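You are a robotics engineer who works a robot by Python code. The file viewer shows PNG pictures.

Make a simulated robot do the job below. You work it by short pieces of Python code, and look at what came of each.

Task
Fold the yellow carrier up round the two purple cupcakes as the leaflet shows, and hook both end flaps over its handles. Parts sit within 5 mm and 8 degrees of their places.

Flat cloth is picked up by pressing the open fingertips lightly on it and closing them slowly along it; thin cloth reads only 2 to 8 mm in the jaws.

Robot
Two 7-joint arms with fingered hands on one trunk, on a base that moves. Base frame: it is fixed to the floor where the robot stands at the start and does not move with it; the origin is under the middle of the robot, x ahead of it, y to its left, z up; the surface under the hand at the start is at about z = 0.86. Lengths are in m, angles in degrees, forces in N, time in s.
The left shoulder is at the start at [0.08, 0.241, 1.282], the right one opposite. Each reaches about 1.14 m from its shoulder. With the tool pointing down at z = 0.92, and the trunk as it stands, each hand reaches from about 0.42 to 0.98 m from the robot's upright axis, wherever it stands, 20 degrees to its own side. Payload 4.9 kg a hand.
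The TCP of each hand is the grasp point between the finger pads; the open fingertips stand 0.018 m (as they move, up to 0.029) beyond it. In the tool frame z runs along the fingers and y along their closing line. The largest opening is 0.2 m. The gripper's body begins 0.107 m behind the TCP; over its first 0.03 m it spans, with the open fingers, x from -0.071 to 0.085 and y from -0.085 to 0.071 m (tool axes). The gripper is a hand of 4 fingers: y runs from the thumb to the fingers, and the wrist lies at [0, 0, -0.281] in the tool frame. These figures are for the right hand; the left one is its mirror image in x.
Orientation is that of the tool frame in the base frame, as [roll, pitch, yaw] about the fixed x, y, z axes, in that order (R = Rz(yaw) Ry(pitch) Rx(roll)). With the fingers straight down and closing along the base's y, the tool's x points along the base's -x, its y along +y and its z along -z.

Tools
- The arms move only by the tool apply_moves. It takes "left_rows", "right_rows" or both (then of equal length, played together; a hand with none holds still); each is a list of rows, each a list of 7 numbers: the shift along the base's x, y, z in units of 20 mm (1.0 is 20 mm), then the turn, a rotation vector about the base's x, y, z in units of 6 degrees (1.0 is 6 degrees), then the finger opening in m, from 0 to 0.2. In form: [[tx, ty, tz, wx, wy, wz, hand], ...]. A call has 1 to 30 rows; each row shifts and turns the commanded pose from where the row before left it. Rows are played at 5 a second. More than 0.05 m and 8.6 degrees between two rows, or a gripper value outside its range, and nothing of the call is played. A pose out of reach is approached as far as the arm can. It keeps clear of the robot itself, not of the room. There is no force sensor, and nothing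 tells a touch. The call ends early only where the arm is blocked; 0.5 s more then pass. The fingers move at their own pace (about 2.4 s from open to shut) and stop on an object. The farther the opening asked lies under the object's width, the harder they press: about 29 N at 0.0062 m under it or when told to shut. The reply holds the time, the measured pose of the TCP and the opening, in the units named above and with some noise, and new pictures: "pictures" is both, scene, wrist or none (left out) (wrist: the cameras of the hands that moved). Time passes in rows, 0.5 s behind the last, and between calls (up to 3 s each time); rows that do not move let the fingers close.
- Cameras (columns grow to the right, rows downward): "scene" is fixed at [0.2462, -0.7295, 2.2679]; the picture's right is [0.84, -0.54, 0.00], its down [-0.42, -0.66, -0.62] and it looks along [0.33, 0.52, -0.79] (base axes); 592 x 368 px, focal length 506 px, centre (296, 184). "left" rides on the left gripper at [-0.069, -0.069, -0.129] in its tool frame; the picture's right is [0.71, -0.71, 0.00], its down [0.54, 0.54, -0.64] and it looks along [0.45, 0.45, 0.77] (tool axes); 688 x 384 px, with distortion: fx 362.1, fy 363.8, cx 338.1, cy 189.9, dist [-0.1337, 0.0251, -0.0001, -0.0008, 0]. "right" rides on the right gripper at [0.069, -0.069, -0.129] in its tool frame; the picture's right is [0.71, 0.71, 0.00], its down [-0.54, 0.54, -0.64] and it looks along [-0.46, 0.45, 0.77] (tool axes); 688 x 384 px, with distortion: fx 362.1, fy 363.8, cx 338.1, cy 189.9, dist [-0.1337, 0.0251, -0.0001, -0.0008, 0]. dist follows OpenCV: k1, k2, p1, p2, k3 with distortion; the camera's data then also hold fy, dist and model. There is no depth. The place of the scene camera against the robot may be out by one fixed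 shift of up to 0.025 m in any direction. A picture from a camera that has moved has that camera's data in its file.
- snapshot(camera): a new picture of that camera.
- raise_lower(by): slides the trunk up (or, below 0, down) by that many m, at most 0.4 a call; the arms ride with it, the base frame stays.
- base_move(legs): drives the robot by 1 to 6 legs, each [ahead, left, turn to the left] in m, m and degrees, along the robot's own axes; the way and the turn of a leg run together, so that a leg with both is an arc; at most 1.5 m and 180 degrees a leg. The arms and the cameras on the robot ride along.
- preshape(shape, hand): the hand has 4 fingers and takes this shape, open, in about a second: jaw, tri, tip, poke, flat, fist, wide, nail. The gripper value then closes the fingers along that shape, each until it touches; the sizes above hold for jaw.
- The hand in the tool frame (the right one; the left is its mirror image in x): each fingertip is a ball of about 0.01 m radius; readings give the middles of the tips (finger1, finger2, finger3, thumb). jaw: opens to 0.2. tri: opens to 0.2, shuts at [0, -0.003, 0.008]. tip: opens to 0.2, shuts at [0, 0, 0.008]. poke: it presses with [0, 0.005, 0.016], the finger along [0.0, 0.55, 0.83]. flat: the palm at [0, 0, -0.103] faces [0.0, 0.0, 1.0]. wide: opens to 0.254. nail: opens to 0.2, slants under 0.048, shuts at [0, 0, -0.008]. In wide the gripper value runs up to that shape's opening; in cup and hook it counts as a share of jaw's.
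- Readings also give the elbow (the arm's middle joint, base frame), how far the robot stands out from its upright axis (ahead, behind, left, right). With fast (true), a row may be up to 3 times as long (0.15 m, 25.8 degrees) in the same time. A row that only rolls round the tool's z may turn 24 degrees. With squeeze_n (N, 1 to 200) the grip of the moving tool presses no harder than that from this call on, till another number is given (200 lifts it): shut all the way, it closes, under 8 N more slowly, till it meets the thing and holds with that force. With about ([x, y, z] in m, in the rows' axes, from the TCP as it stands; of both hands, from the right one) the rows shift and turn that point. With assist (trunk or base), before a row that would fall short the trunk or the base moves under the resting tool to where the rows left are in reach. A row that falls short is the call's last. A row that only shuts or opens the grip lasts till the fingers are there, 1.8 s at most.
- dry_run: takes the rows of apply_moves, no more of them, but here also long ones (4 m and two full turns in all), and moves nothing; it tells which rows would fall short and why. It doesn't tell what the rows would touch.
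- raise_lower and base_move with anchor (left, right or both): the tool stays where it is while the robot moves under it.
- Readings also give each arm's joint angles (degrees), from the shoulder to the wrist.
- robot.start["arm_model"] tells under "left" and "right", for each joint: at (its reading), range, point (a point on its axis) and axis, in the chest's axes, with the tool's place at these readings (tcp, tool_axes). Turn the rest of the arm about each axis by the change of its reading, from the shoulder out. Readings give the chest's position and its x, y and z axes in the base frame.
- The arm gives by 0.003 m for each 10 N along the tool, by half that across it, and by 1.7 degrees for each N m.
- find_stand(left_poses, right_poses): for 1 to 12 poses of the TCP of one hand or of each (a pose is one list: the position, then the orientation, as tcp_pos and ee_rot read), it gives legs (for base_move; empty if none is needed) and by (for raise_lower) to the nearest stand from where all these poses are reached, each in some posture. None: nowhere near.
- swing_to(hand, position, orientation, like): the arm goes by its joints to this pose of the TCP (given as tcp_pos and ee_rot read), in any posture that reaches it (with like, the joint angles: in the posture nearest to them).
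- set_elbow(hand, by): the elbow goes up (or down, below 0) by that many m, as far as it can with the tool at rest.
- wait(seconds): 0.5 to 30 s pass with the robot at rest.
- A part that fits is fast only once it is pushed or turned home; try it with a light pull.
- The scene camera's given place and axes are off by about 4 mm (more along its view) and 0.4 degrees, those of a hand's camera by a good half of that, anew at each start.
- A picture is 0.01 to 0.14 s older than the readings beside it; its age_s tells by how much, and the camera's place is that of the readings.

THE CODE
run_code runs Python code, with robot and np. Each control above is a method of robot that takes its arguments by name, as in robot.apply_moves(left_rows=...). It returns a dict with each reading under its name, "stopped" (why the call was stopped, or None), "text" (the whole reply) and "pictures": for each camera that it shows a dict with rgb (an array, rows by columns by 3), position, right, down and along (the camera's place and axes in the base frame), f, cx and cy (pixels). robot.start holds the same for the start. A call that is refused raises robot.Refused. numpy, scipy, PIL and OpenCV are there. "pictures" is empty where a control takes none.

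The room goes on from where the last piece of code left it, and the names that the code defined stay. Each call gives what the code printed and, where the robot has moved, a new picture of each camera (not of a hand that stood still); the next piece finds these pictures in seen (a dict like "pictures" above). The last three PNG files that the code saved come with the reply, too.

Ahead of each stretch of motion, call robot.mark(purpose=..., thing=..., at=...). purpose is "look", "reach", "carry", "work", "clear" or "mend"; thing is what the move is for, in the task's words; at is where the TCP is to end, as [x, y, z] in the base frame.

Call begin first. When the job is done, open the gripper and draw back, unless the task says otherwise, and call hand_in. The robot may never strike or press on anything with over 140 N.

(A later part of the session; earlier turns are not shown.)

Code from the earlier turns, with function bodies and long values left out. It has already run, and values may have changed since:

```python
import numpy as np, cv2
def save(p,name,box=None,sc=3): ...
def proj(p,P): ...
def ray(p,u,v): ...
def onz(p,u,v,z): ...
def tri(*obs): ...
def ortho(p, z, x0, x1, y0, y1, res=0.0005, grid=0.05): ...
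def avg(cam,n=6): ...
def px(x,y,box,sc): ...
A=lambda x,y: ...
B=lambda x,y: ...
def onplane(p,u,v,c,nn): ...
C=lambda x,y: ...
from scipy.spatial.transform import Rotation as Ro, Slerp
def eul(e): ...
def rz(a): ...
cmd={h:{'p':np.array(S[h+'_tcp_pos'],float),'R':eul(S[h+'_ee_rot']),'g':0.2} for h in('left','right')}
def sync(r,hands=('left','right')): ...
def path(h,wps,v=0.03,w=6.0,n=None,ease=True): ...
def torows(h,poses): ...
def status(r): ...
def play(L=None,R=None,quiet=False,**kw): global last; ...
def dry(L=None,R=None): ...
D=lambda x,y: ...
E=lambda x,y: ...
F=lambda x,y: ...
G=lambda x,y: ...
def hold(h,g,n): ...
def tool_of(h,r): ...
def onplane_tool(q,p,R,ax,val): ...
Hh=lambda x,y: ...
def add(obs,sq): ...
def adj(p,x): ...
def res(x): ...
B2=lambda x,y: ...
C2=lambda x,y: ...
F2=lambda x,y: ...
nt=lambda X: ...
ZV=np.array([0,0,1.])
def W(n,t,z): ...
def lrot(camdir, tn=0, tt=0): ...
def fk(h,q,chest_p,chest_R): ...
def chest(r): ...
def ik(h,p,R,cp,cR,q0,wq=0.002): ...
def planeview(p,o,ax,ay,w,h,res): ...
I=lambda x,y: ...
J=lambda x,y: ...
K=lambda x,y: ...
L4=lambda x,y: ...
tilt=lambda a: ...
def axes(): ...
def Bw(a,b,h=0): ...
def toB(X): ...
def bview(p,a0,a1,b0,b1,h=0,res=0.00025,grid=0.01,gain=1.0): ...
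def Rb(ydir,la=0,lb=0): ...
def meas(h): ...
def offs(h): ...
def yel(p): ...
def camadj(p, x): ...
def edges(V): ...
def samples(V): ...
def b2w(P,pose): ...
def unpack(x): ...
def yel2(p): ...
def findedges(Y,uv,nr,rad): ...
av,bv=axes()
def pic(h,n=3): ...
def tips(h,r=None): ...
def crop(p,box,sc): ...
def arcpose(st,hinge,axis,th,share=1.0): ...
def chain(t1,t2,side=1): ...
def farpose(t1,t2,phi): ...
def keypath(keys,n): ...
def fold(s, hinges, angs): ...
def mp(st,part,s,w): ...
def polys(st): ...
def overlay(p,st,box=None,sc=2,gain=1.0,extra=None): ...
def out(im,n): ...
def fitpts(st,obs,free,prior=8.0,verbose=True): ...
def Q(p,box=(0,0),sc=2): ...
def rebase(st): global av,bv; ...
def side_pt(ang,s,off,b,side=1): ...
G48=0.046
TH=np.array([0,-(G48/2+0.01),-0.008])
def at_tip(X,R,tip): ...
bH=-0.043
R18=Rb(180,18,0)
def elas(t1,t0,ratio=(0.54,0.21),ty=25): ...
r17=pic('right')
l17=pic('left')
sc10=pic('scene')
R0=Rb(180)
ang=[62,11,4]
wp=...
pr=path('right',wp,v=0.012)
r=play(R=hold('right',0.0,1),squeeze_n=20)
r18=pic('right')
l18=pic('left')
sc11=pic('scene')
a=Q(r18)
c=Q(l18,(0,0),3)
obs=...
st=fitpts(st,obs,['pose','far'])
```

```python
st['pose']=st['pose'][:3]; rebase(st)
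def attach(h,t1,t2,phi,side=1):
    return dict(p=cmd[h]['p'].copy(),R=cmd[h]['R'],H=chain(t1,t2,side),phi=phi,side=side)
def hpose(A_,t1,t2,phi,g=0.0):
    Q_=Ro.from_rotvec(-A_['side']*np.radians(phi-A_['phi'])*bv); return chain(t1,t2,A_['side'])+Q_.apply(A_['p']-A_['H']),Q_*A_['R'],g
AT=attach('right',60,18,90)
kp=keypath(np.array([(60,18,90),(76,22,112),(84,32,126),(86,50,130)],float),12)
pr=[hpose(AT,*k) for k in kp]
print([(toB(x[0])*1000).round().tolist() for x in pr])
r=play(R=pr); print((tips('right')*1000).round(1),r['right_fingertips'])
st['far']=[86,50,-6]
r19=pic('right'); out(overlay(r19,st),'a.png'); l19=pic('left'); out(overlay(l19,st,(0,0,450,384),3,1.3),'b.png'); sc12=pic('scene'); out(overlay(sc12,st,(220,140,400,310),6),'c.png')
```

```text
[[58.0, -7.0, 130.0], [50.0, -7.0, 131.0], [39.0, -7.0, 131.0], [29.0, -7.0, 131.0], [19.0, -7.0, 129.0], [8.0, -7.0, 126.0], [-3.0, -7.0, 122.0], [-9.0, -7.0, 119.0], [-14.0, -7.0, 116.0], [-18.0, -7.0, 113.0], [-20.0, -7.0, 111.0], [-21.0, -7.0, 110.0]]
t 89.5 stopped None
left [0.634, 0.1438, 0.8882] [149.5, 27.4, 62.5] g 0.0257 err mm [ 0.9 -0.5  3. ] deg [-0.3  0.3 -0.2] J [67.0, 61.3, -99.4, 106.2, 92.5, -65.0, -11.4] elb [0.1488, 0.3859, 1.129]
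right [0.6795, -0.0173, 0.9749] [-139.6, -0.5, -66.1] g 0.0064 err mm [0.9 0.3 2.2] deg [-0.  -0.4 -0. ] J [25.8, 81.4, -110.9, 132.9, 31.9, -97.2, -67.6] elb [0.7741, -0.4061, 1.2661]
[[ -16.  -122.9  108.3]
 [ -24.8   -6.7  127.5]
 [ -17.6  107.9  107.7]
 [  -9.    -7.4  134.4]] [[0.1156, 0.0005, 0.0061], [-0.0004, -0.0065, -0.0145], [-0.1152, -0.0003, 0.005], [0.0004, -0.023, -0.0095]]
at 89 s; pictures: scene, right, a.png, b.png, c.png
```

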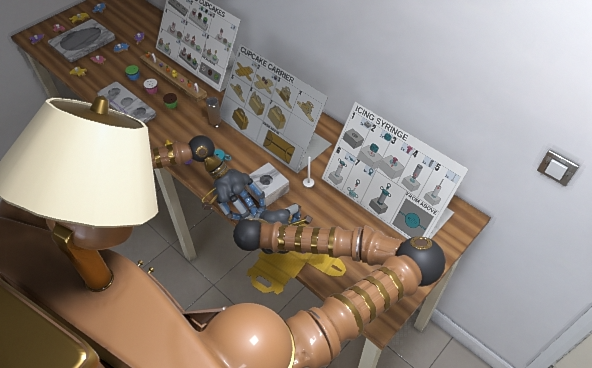

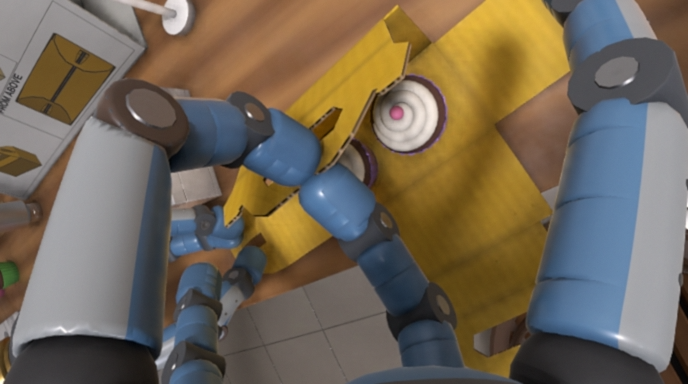

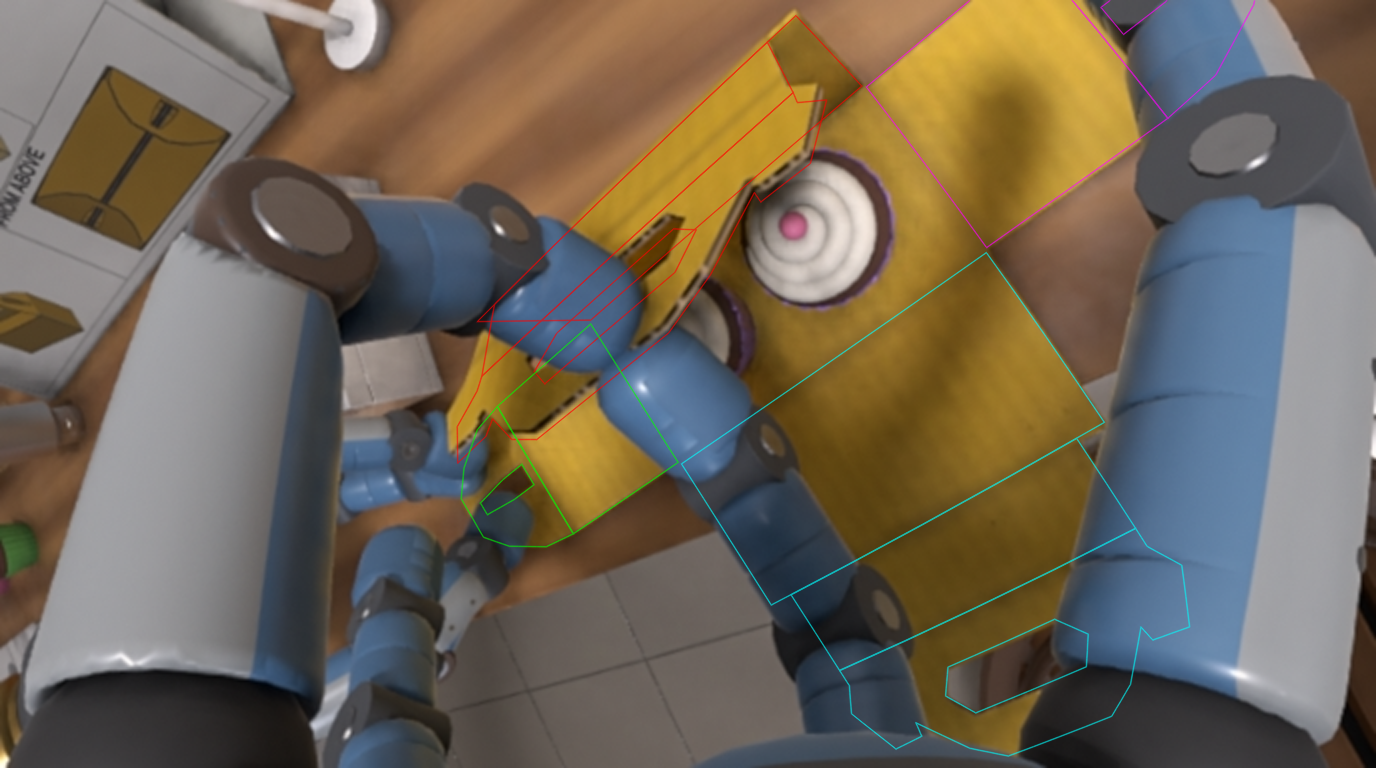

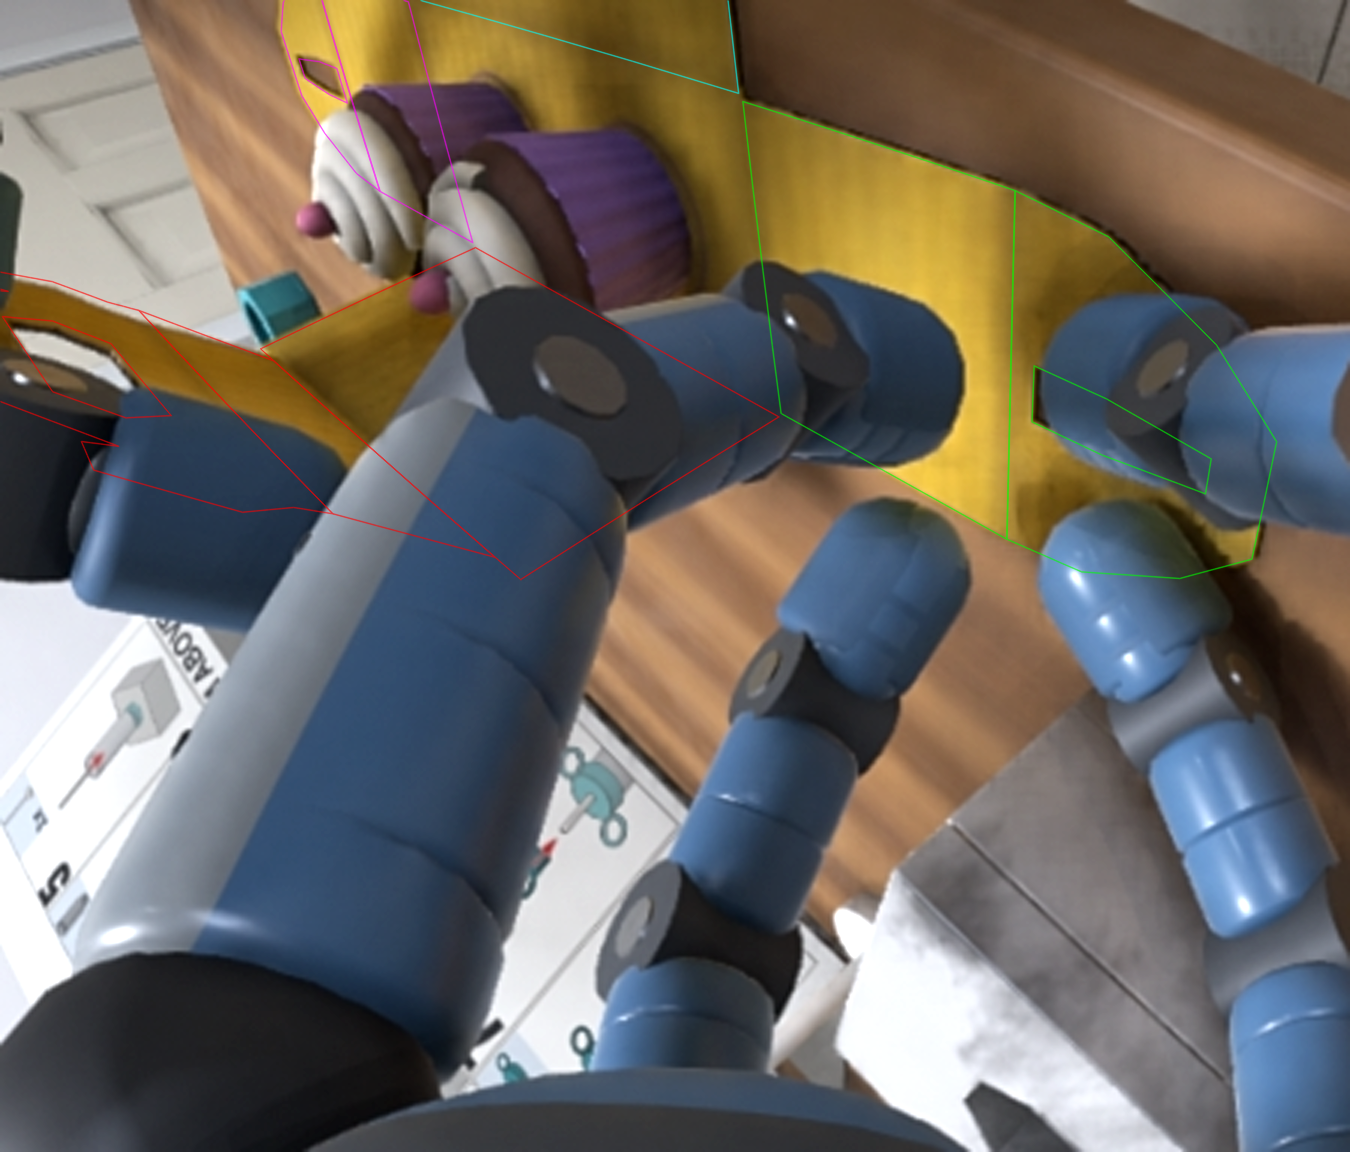

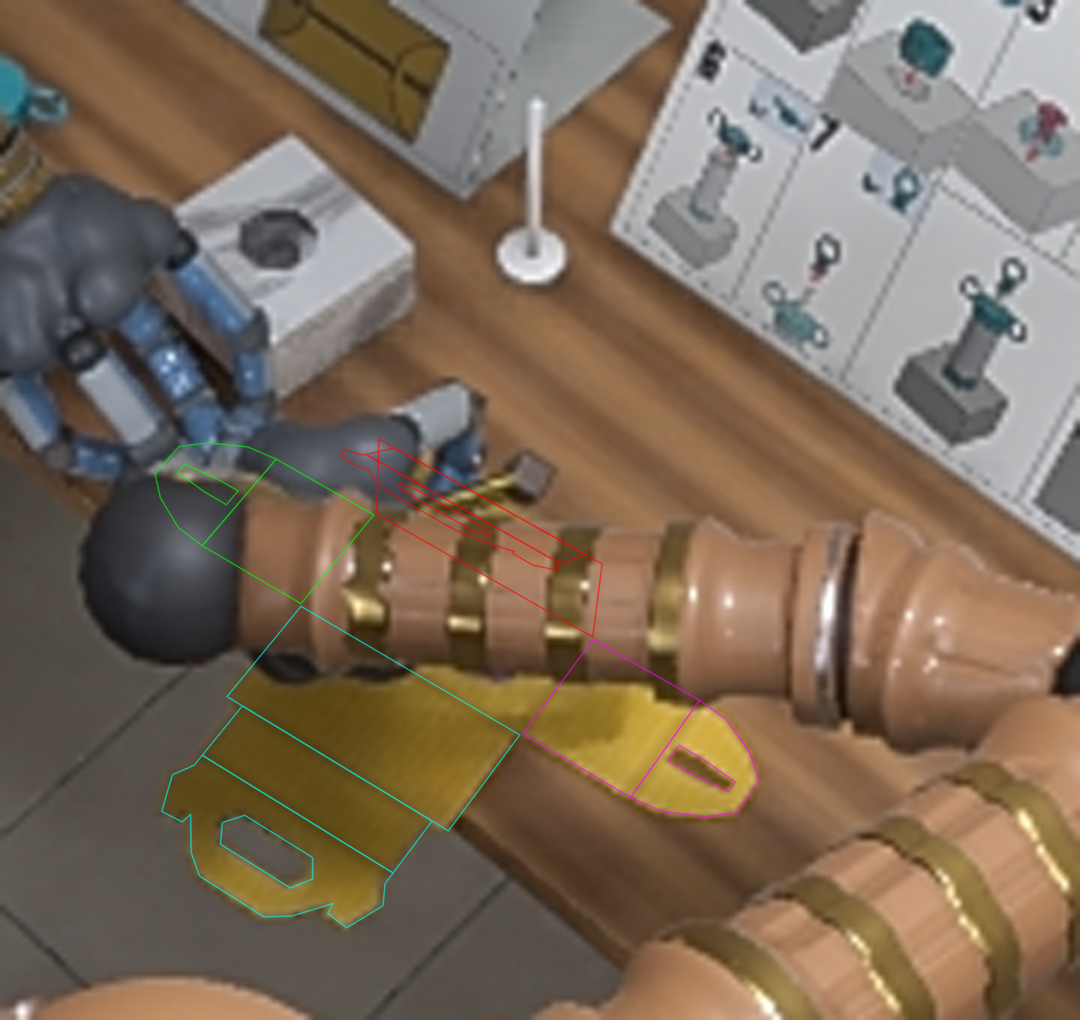

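```python
kp=keypath(np.array([(86,50,130),(83,76,120),(82,96,102)],float),9)
pr=[hpose(AT,*k) for k in kp]
r=play(R=pr); print((tips('right')*1000).round(1),r['right_fingertips'])
st['far']=[82,96,-76]
r20=pic('right'); out(overlay(r20,st),'a.png'); l20=pic('left'); out(overlay(l20,st,(0,0,450,384),3,1.3),'b.png')
```

```text
t 91.6 stopped None
left [0.6342, 0.1436, 0.888] [149.5, 27.4, 62.5] g 0.0265 err mm [ 1.1 -0.7  2.8] deg [-0.3  0.3 -0.2] J [67.0, 61.3, -99.4, 106.2, 92.4, -65.0, -11.4] elb [0.1488, 0.3859, 1.129]
right [0.6875, -0.0138, 0.9639] [-167.3, 0.0, -66.1] g 0.0064 err mm [0.9 0.4 0.2] deg [ 0.4 -0.6 -0.1] J [29.4, 80.4, -98.7, 119.3, 64.5, -88.0, -86.8] elb [0.7743, -0.4266, 1.2664]
[[ -10.  -122.8   95.2]
 [  -9.1   -6.6  116. ]
 [ -10.9  108.    96.5]
 [   8.8   -7.5  115.6]] [[0.1156, 0.0005, 0.0061], [-0.0006, -0.0057, -0.0138], [-0.1152, -0.0003, 0.005], [0.0004, -0.023, -0.0095]]
at 92 s; pictures: scene, right, a.png, b.png
```

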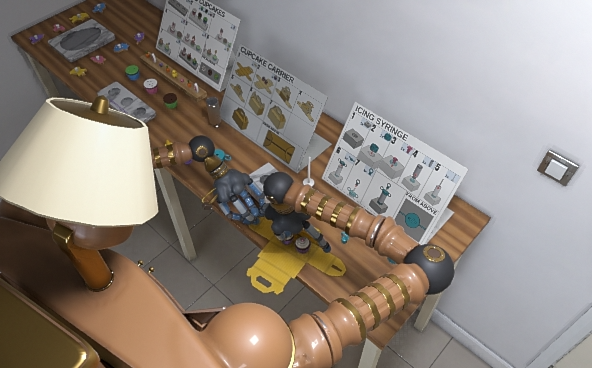

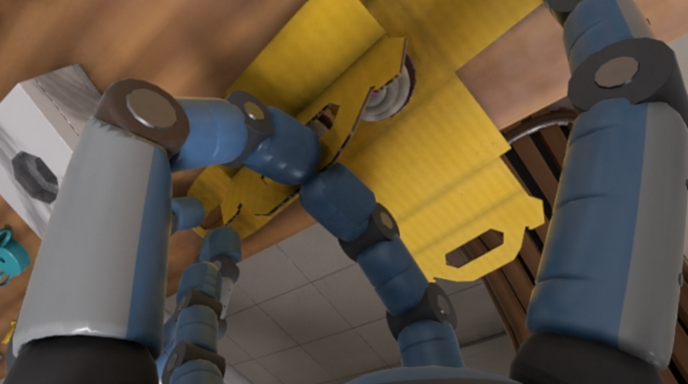

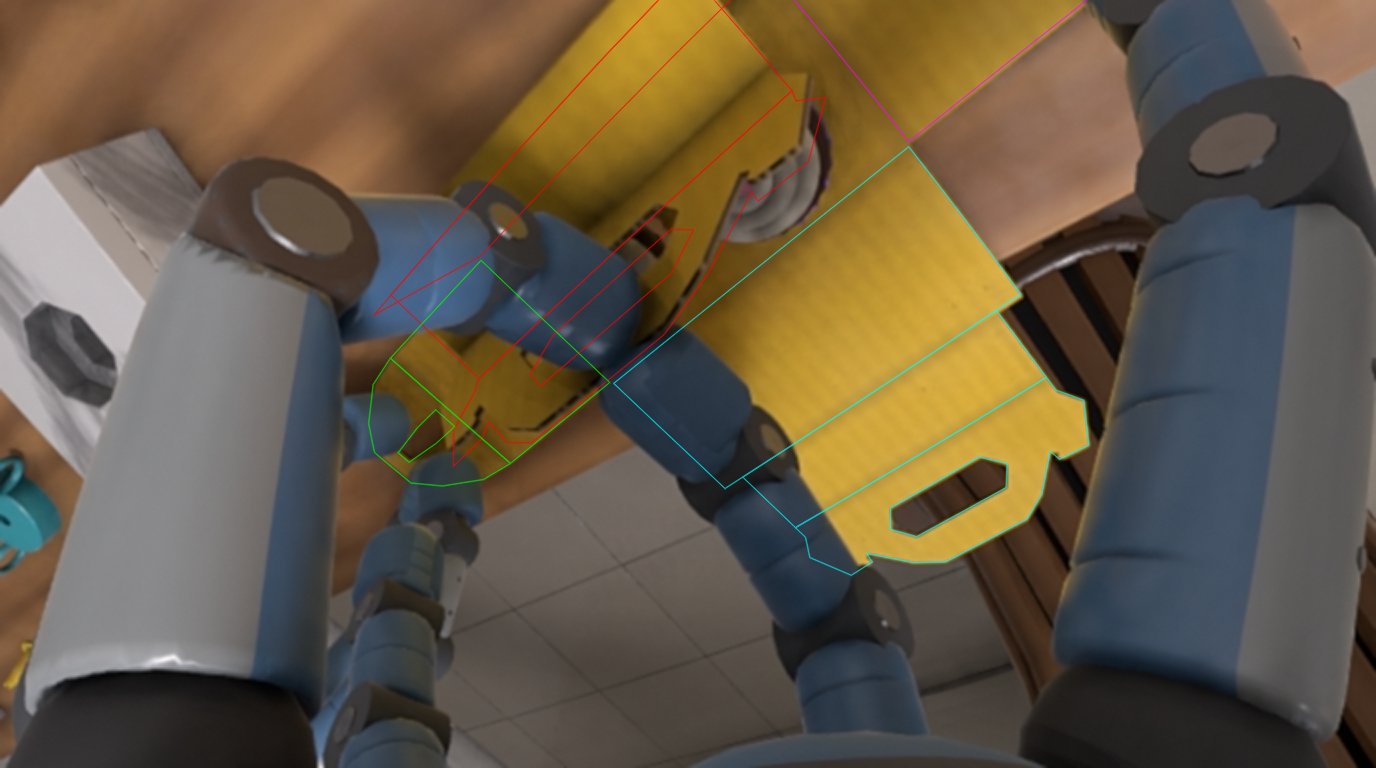

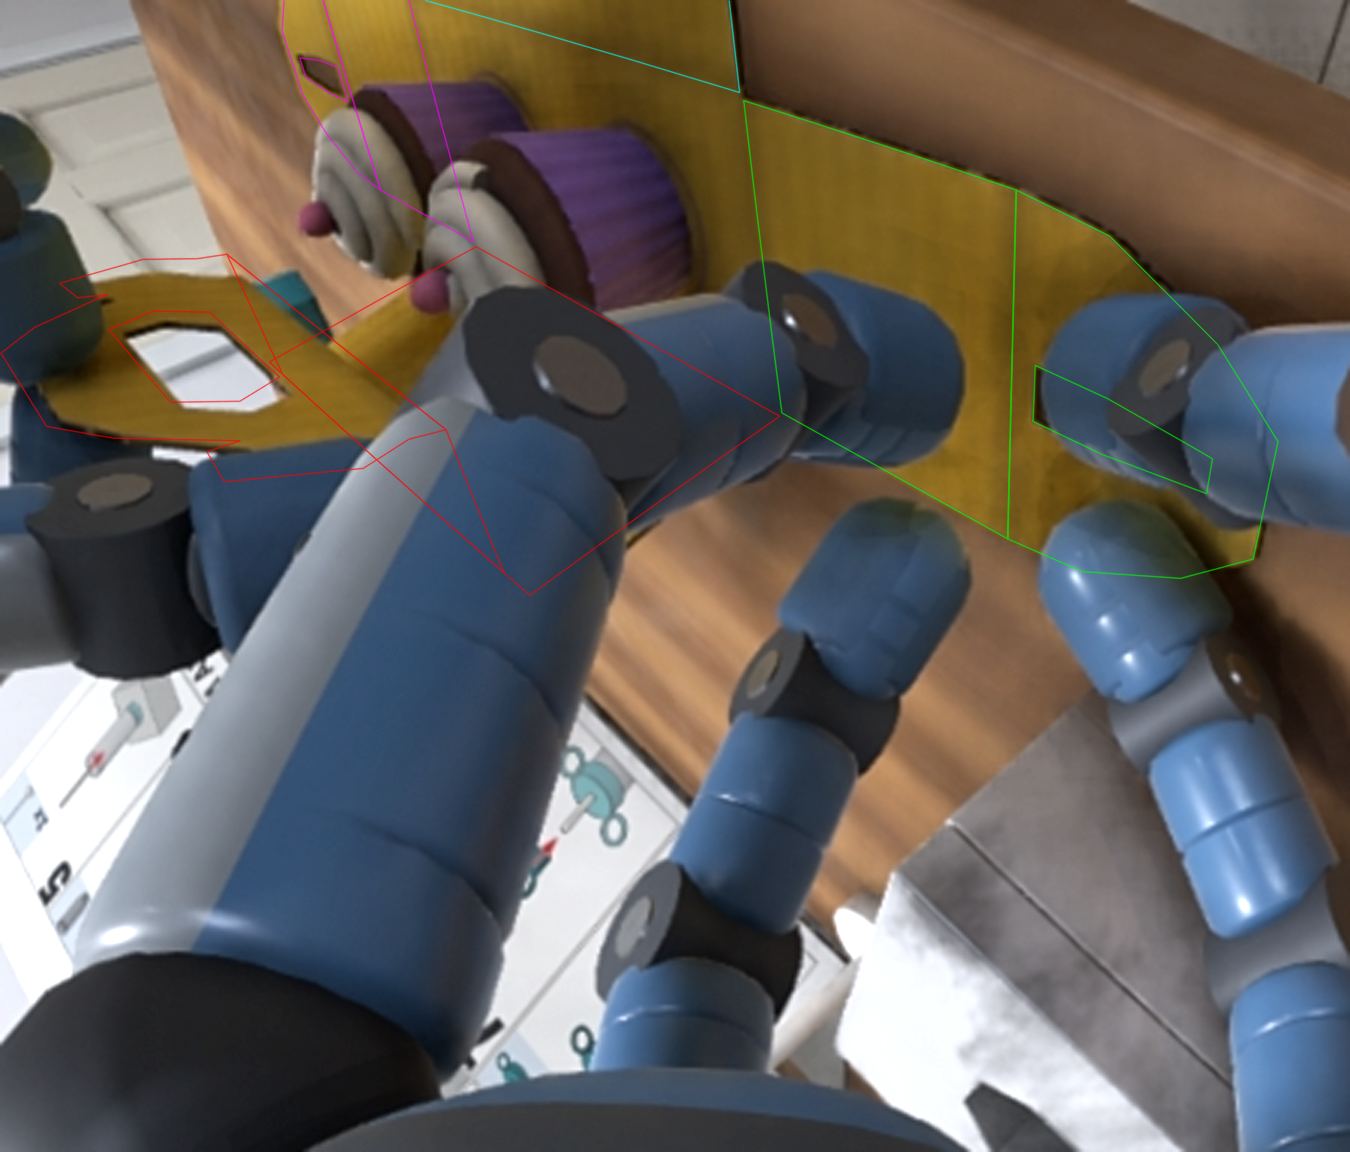

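```python
kp=keypath(np.array([(82,96,102),(94,87,86),(106,76,76)],float),8)
pr=[hpose(AT,*k) for k in kp]
r=play(R=pr); print((tips('right')*1000).round(1),r['right_fingertips'])
st['far']=[100,82,-100]
r21=pic('right'); out(overlay(r21,st),'a.png'); l21=pic('left'); out(overlay(l21,st,(0,0,450,384),3,1.3),'b.png')
```

```text
t 94.1 stopped None
left [0.6341, 0.1438, 0.8883] [149.5, 27.4, 62.5] g 0.0254 err mm [ 1.  -0.5  3.1] deg [-0.3  0.3 -0.2] J [67.1, 61.3, -99.5, 106.2, 92.4, -65.0, -11.3] elb [0.1488, 0.3859, 1.129]
right [0.6783, -0.0173, 0.9659] [166.0, 0.1, -66.2] g 0.0063 err mm [0.9 0.8 0.3] deg [-0.  -0.  -0.2] J [26.7, 77.3, -92.6, 101.1, 90.5, -93.0, -103.2] elb [0.7687, -0.4076, 1.2478]
[[ -22.8 -122.4   97.3]
 [ -11.7   -6.6  115.5]
 [ -22.9  108.4   98.6]
 [   3.2   -7.1  107. ]] [[0.1156, 0.0005, 0.0061], [-0.0001, -0.0065, -0.0142], [-0.1152, -0.0003, 0.005], [0.0004, -0.023, -0.0095]]
at 94 s; pictures: scene, right, a.png, b.png
```

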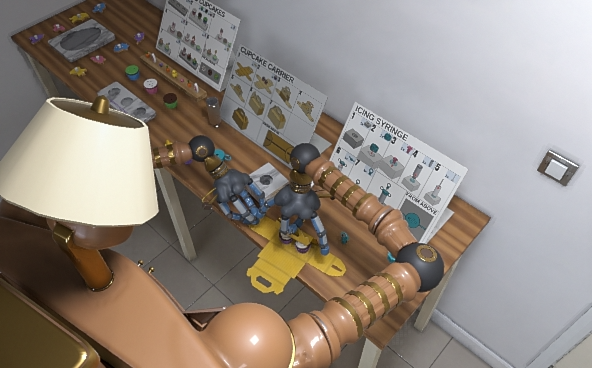

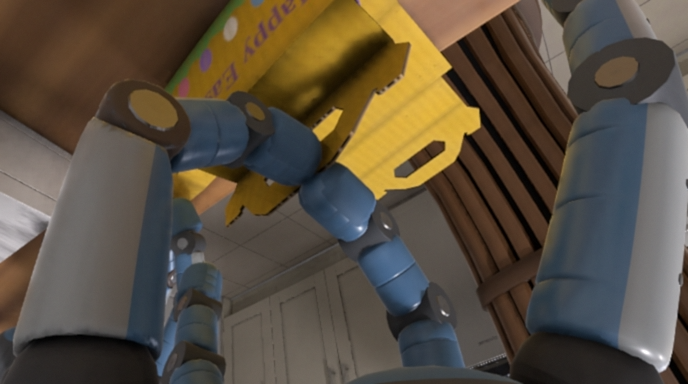

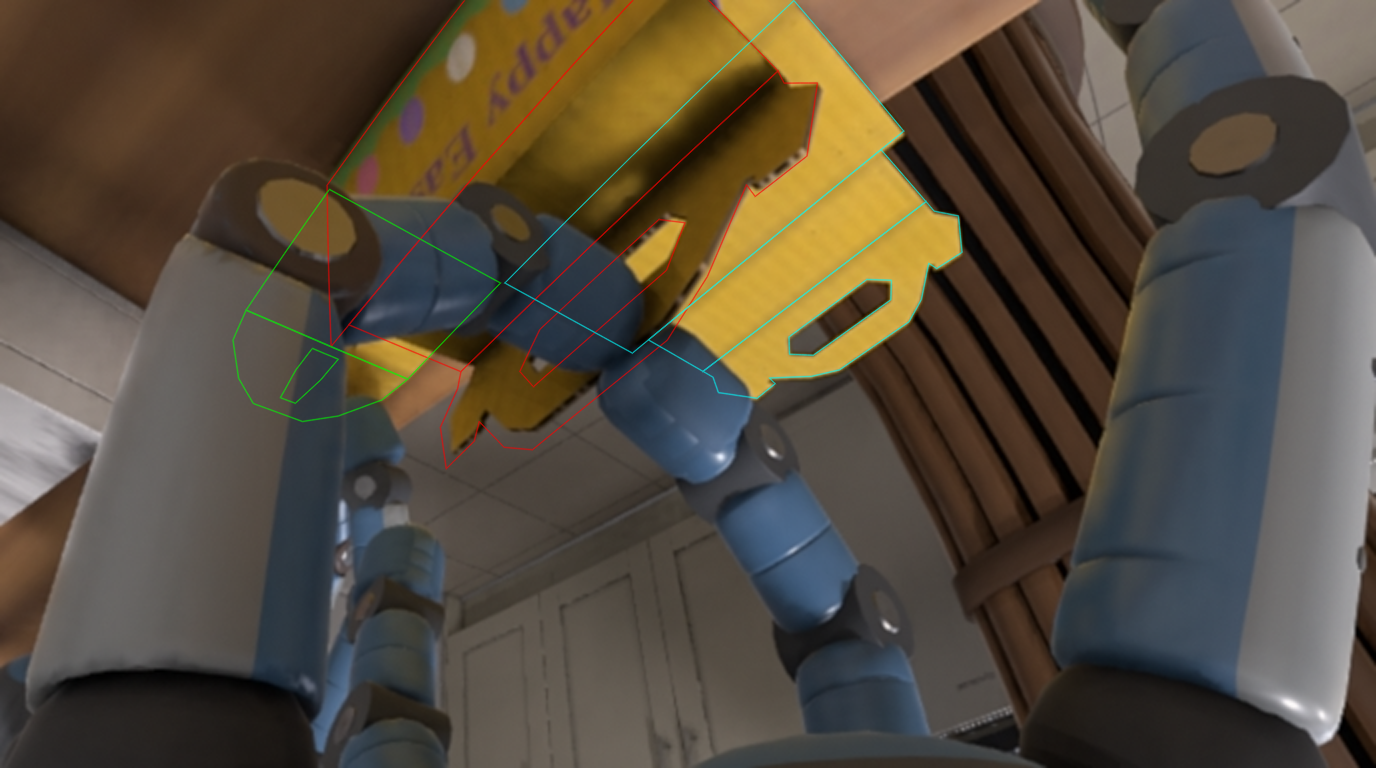

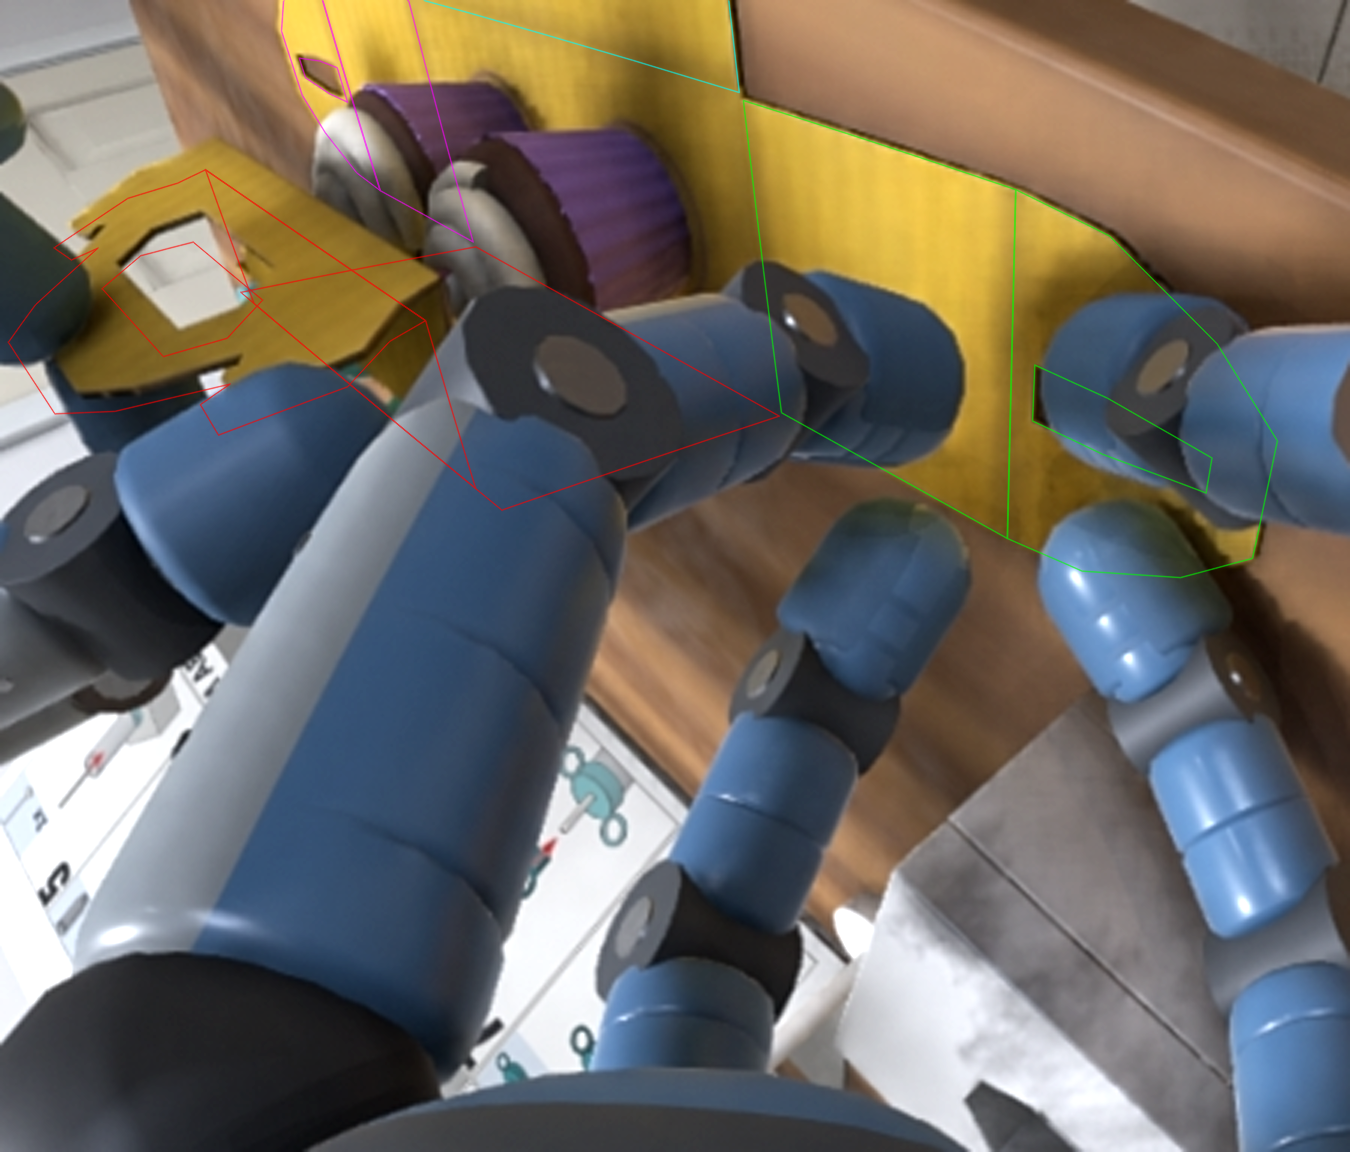

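```python
robot.mark(purpose='clear',thing='far side of the carrier',at=[float(x) for x in Bw(0.04,-0.008,0.125)])
kp=keypath(np.array([(106,76,76),(92,68,72),(79,58,68)],float),7)
pr=[hpose(AT,*k) for k in kp]
r=play(R=pr,quiet=True)
r=play(R=hold('right',0.046,1)); print((tips('right')*1000).round(1),r['right_fingertips'])
st['far']=[76,60,-68]
r22=pic('right'); out(overlay(r22,st),'a.png'); l22=pic('left'); out(overlay(l22,st,(0,0,450,384),3,1.3),'b.png');sc13=pic('scene'); out(overlay(sc13,st,(220,140,400,310),6),'c.png')
```

```text
t 97.9 stopped None
left [0.6342, 0.1437, 0.8881] [149.6, 27.4, 62.5] g 0.0258 err mm [ 1.1 -0.6  2.9] deg [-0.2  0.4 -0.3] J [67.1, 61.2, -99.6, 106.1, 92.3, -64.9, -11.5] elb [0.1492, 0.3863, 1.1306]
right [0.7203, -0.0001, 0.9912] [158.2, 0.0, -66.2] g 0.0492 err mm [ 0.5 -0.4 -1.1] deg [-0.1 -0.3 -0.2] J [22.3, 78.5, -89.2, 86.5, 98.3, -98.7, -112.6] elb [0.7707, -0.3738, 1.2607]
[[  29.3 -154.4  140.8]
 [  -2.6   -8.1  147.5]
 [  28.3  138.1  141.1]
 [  59.3   -7.7  118.1]] [[0.1467, 0.0002, -0.0131], [0.0002, 0.0317, -0.0077], [-0.1458, 0.0, -0.0135], [0.0001, -0.0367, -0.0034]]
at 98 s; pictures: scene, right, a.png, b.png, c.png
```

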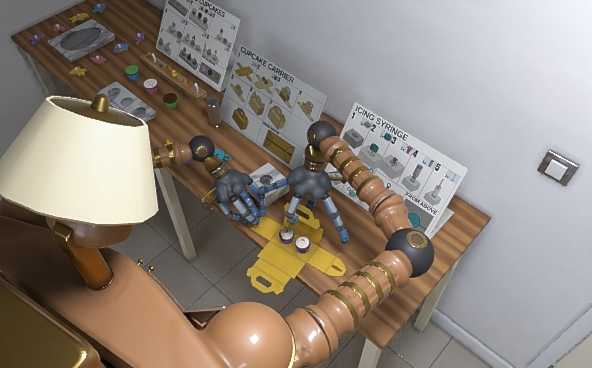

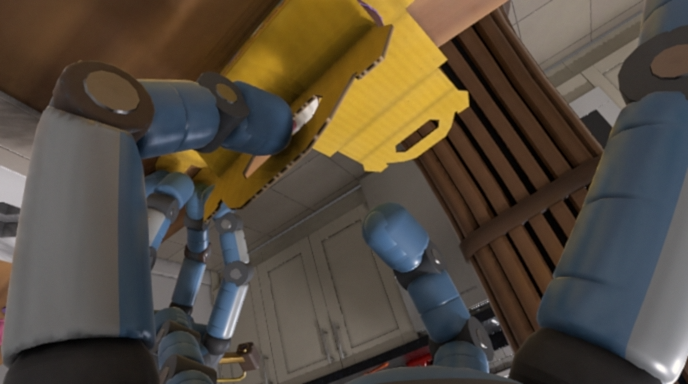

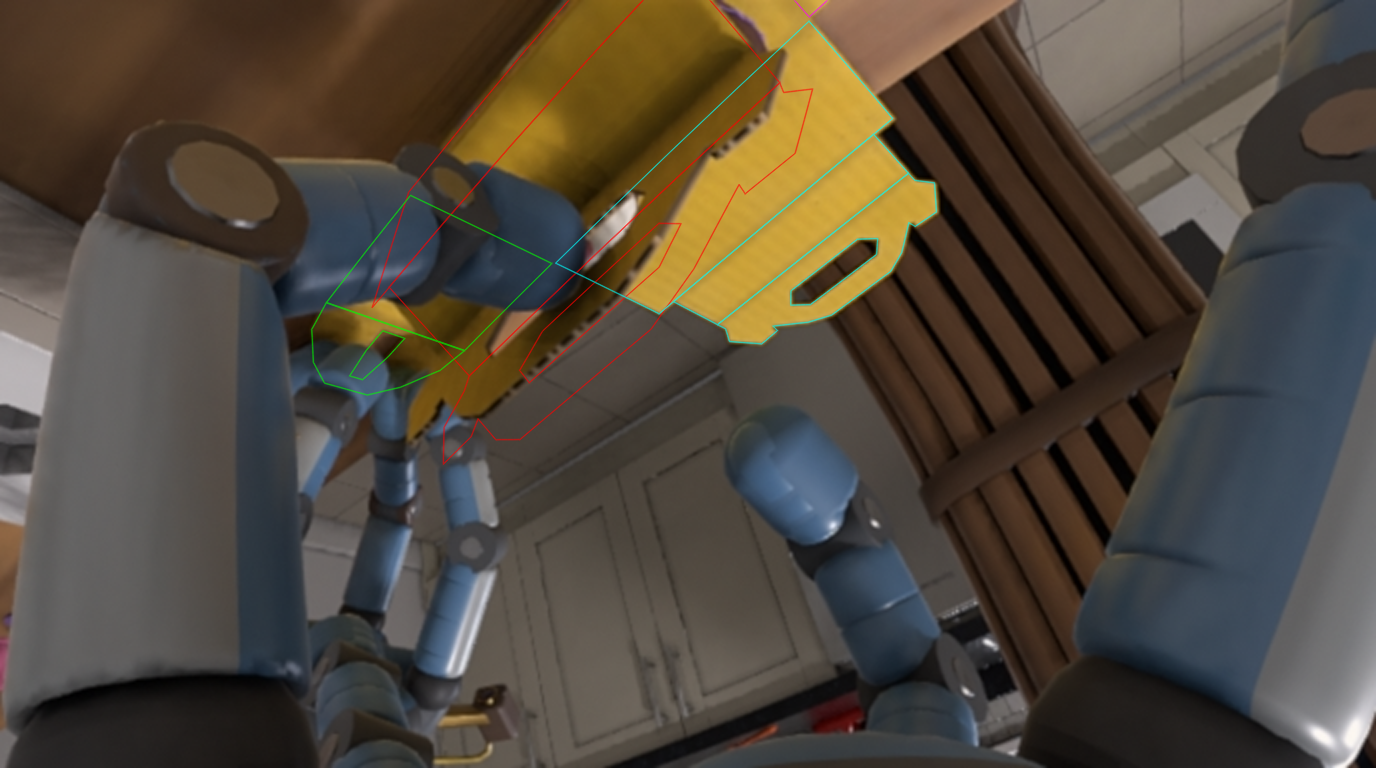

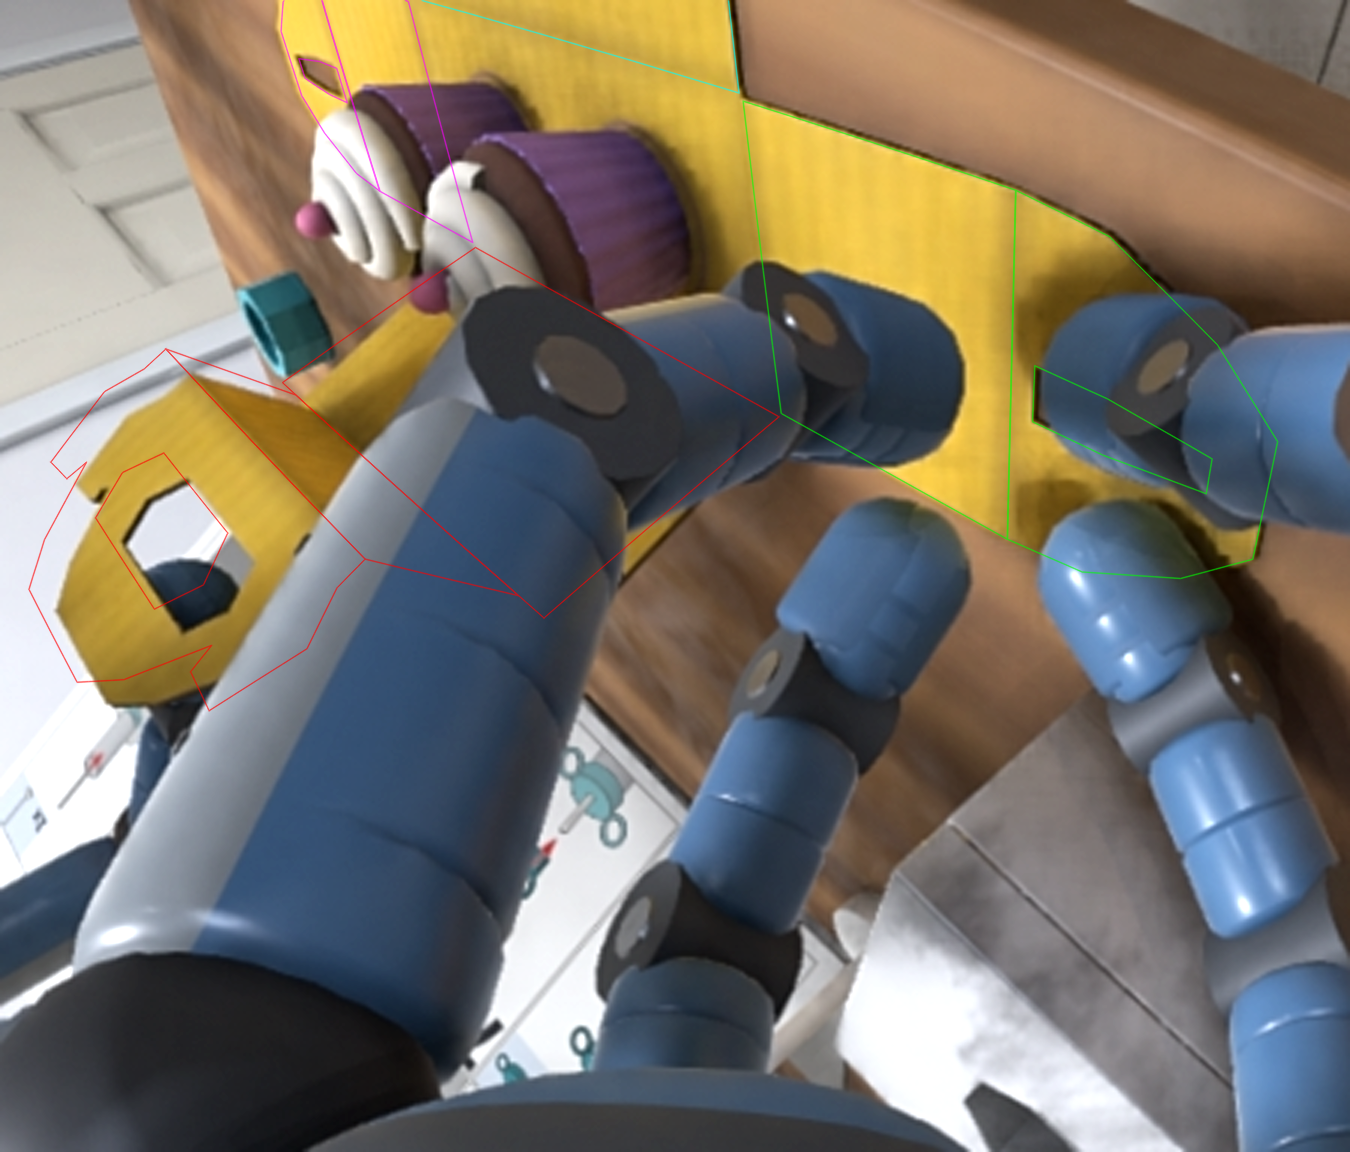

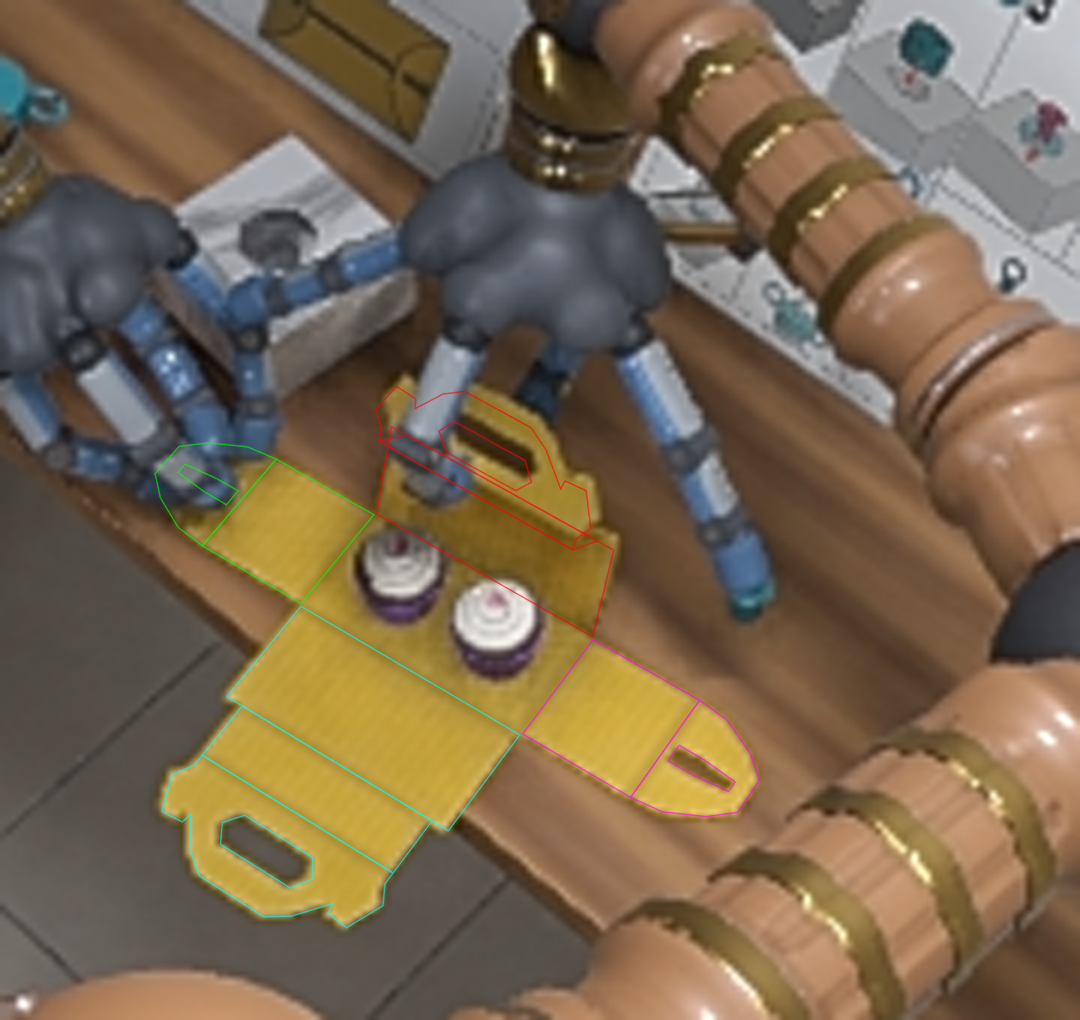

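```python
a=Q(r22); c=Q(l22,(0,0),3); b=Q(sc13,(220,140),6)
obs=[(a(783,52),'far',154.7,-66),(a(766,117),'far',174.5,-57.8),(a(408,440),'far',174.5,57.8),(c(78,486),'far',174.5,-57.8),(c(186,376),'far',137,-60),(c(305,403),'far',102,-70),(c(58,610),'far',192.7,-20.1),(c(108,703),'far',192.7,20.1),(c(125,545),'far',172.6,-21.8),(c(185,632),'far',172.6,21.8),(c(186,482),'far',152.6,-21.3),(b(403,375),'far',174.5,57.8),(b(620,540),'far',102,-70)]
st['far']=[69,68,-68]; st=fitpts(st,obs,['far'],prior=20)
P1,P2=toB(mp(st,'far',137.01,0)),toB(mp(st,'far',192.7,0)); u=(P2-P1)/np.linalg.norm(P2-P1); d=tips('right')[3]-P1
print(P1,P2,'thumb along',d@u,'off',d[0]*u[2]-d[2]*u[0])
out(overlay(l22,st,(0,100,200,260),6,1.3),'b.png')
```

```text
{'pose': [0, 0, 0], 'far': [67.7, 67.6, -66.2], 'near': [0, 0, 0], 'left': [0, 0], 'right': [0, 0]} res [2.1 2.  4.4 0.1 2.  0.9 0.7 0.6 0.7 0.8 2.1 0.4 0.4]
[3.57899943e-02 1.07583243e-17 8.52335002e-02] [ 5.56207804e-02 -1.04483262e-17  1.37273062e-01] thumb along 0.03910853264636031 off 0.010257494872607891
at 98 s; pictures: b.png
```

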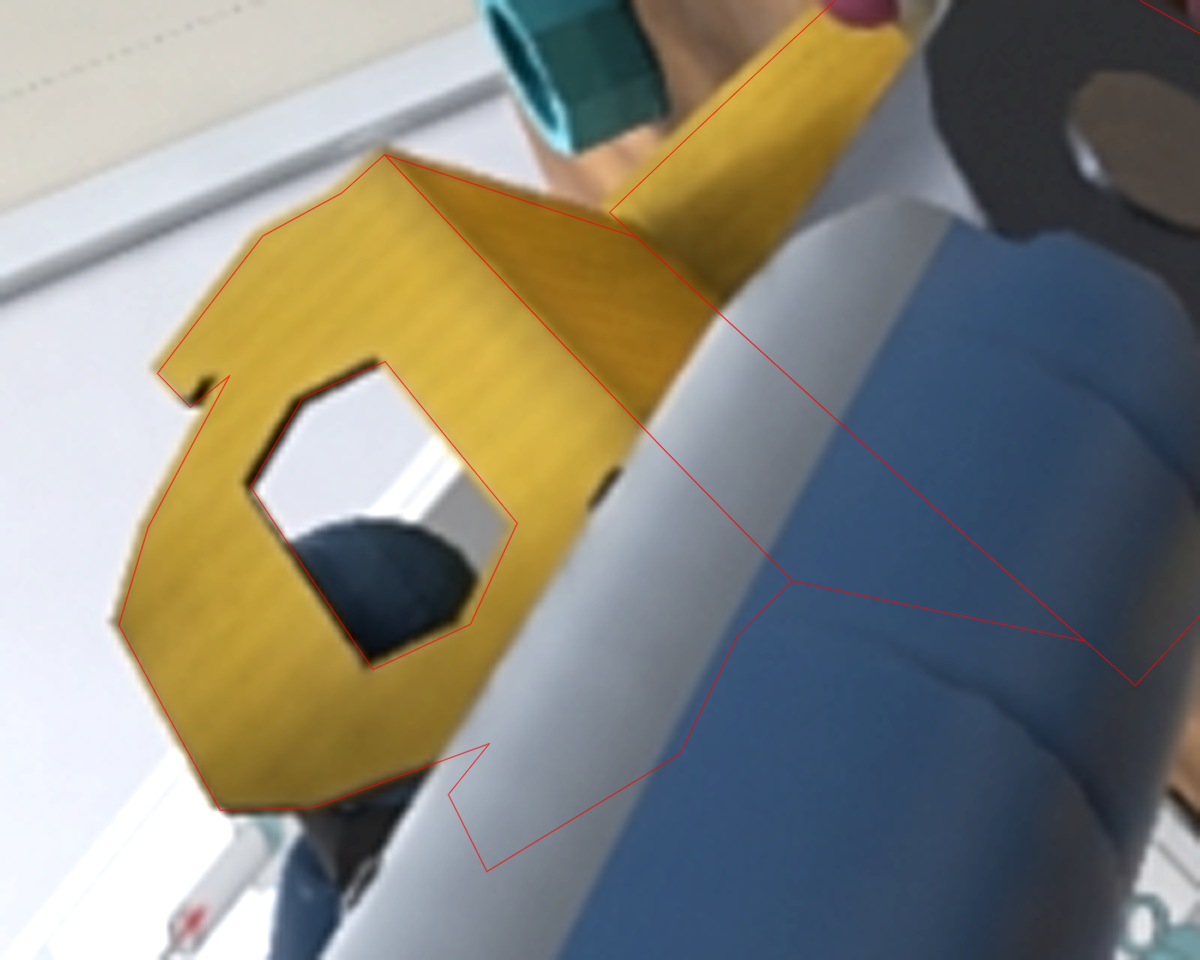

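```python
pr=path('right',[(cmd['right']['p']+0.04*av-0.008*ZV,None,0.046)],v=0.01)
r=play(R=pr); print((tips('right')*1000).round(1),r['right_fingertips'])
st['far']=[55,62,-62]
r23=pic('right'); out(overlay(r23,st),'a.png'); l23=pic('left'); out(overlay(l23,st,(0,100,250,320),5,1.3),'b.png');sc14=pic('scene'); out(overlay(sc14,st,(220,140,400,310),6),'c.png')
```

```text
t 99.4 stopped None
left [0.6342, 0.1437, 0.8881] [149.5, 27.4, 62.4] g 0.0259 err mm [ 1.1 -0.6  2.9] deg [-0.3  0.3 -0.3] J [67.1, 61.2, -99.6, 106.2, 92.3, -64.9, -11.4] elb [0.1492, 0.3863, 1.1306]
right [0.7581, 0.0188, 0.9843] [158.1, 0.0, -66.2] g 0.0476 err mm [1.6 2.5 0. ] deg [-0.1 -0.2 -0.2] J [19.1, 79.0, -89.1, 77.4, 98.0, -99.1, -118.6] elb [0.7664, -0.3489, 1.265]
[[  71.6 -152.2  133.9]
 [  39.6   -5.8  140.7]
 [  70.5  140.3  134.2]
 [ 100.1   -4.6  116.8]] [[0.1467, 0.0002, -0.0131], [0.0002, 0.0317, -0.0077], [-0.1458, 0.0, -0.0135], [-0.0008, -0.0333, -0.0081]]
at 99 s; pictures: scene, right, a.png, b.png, c.png
```

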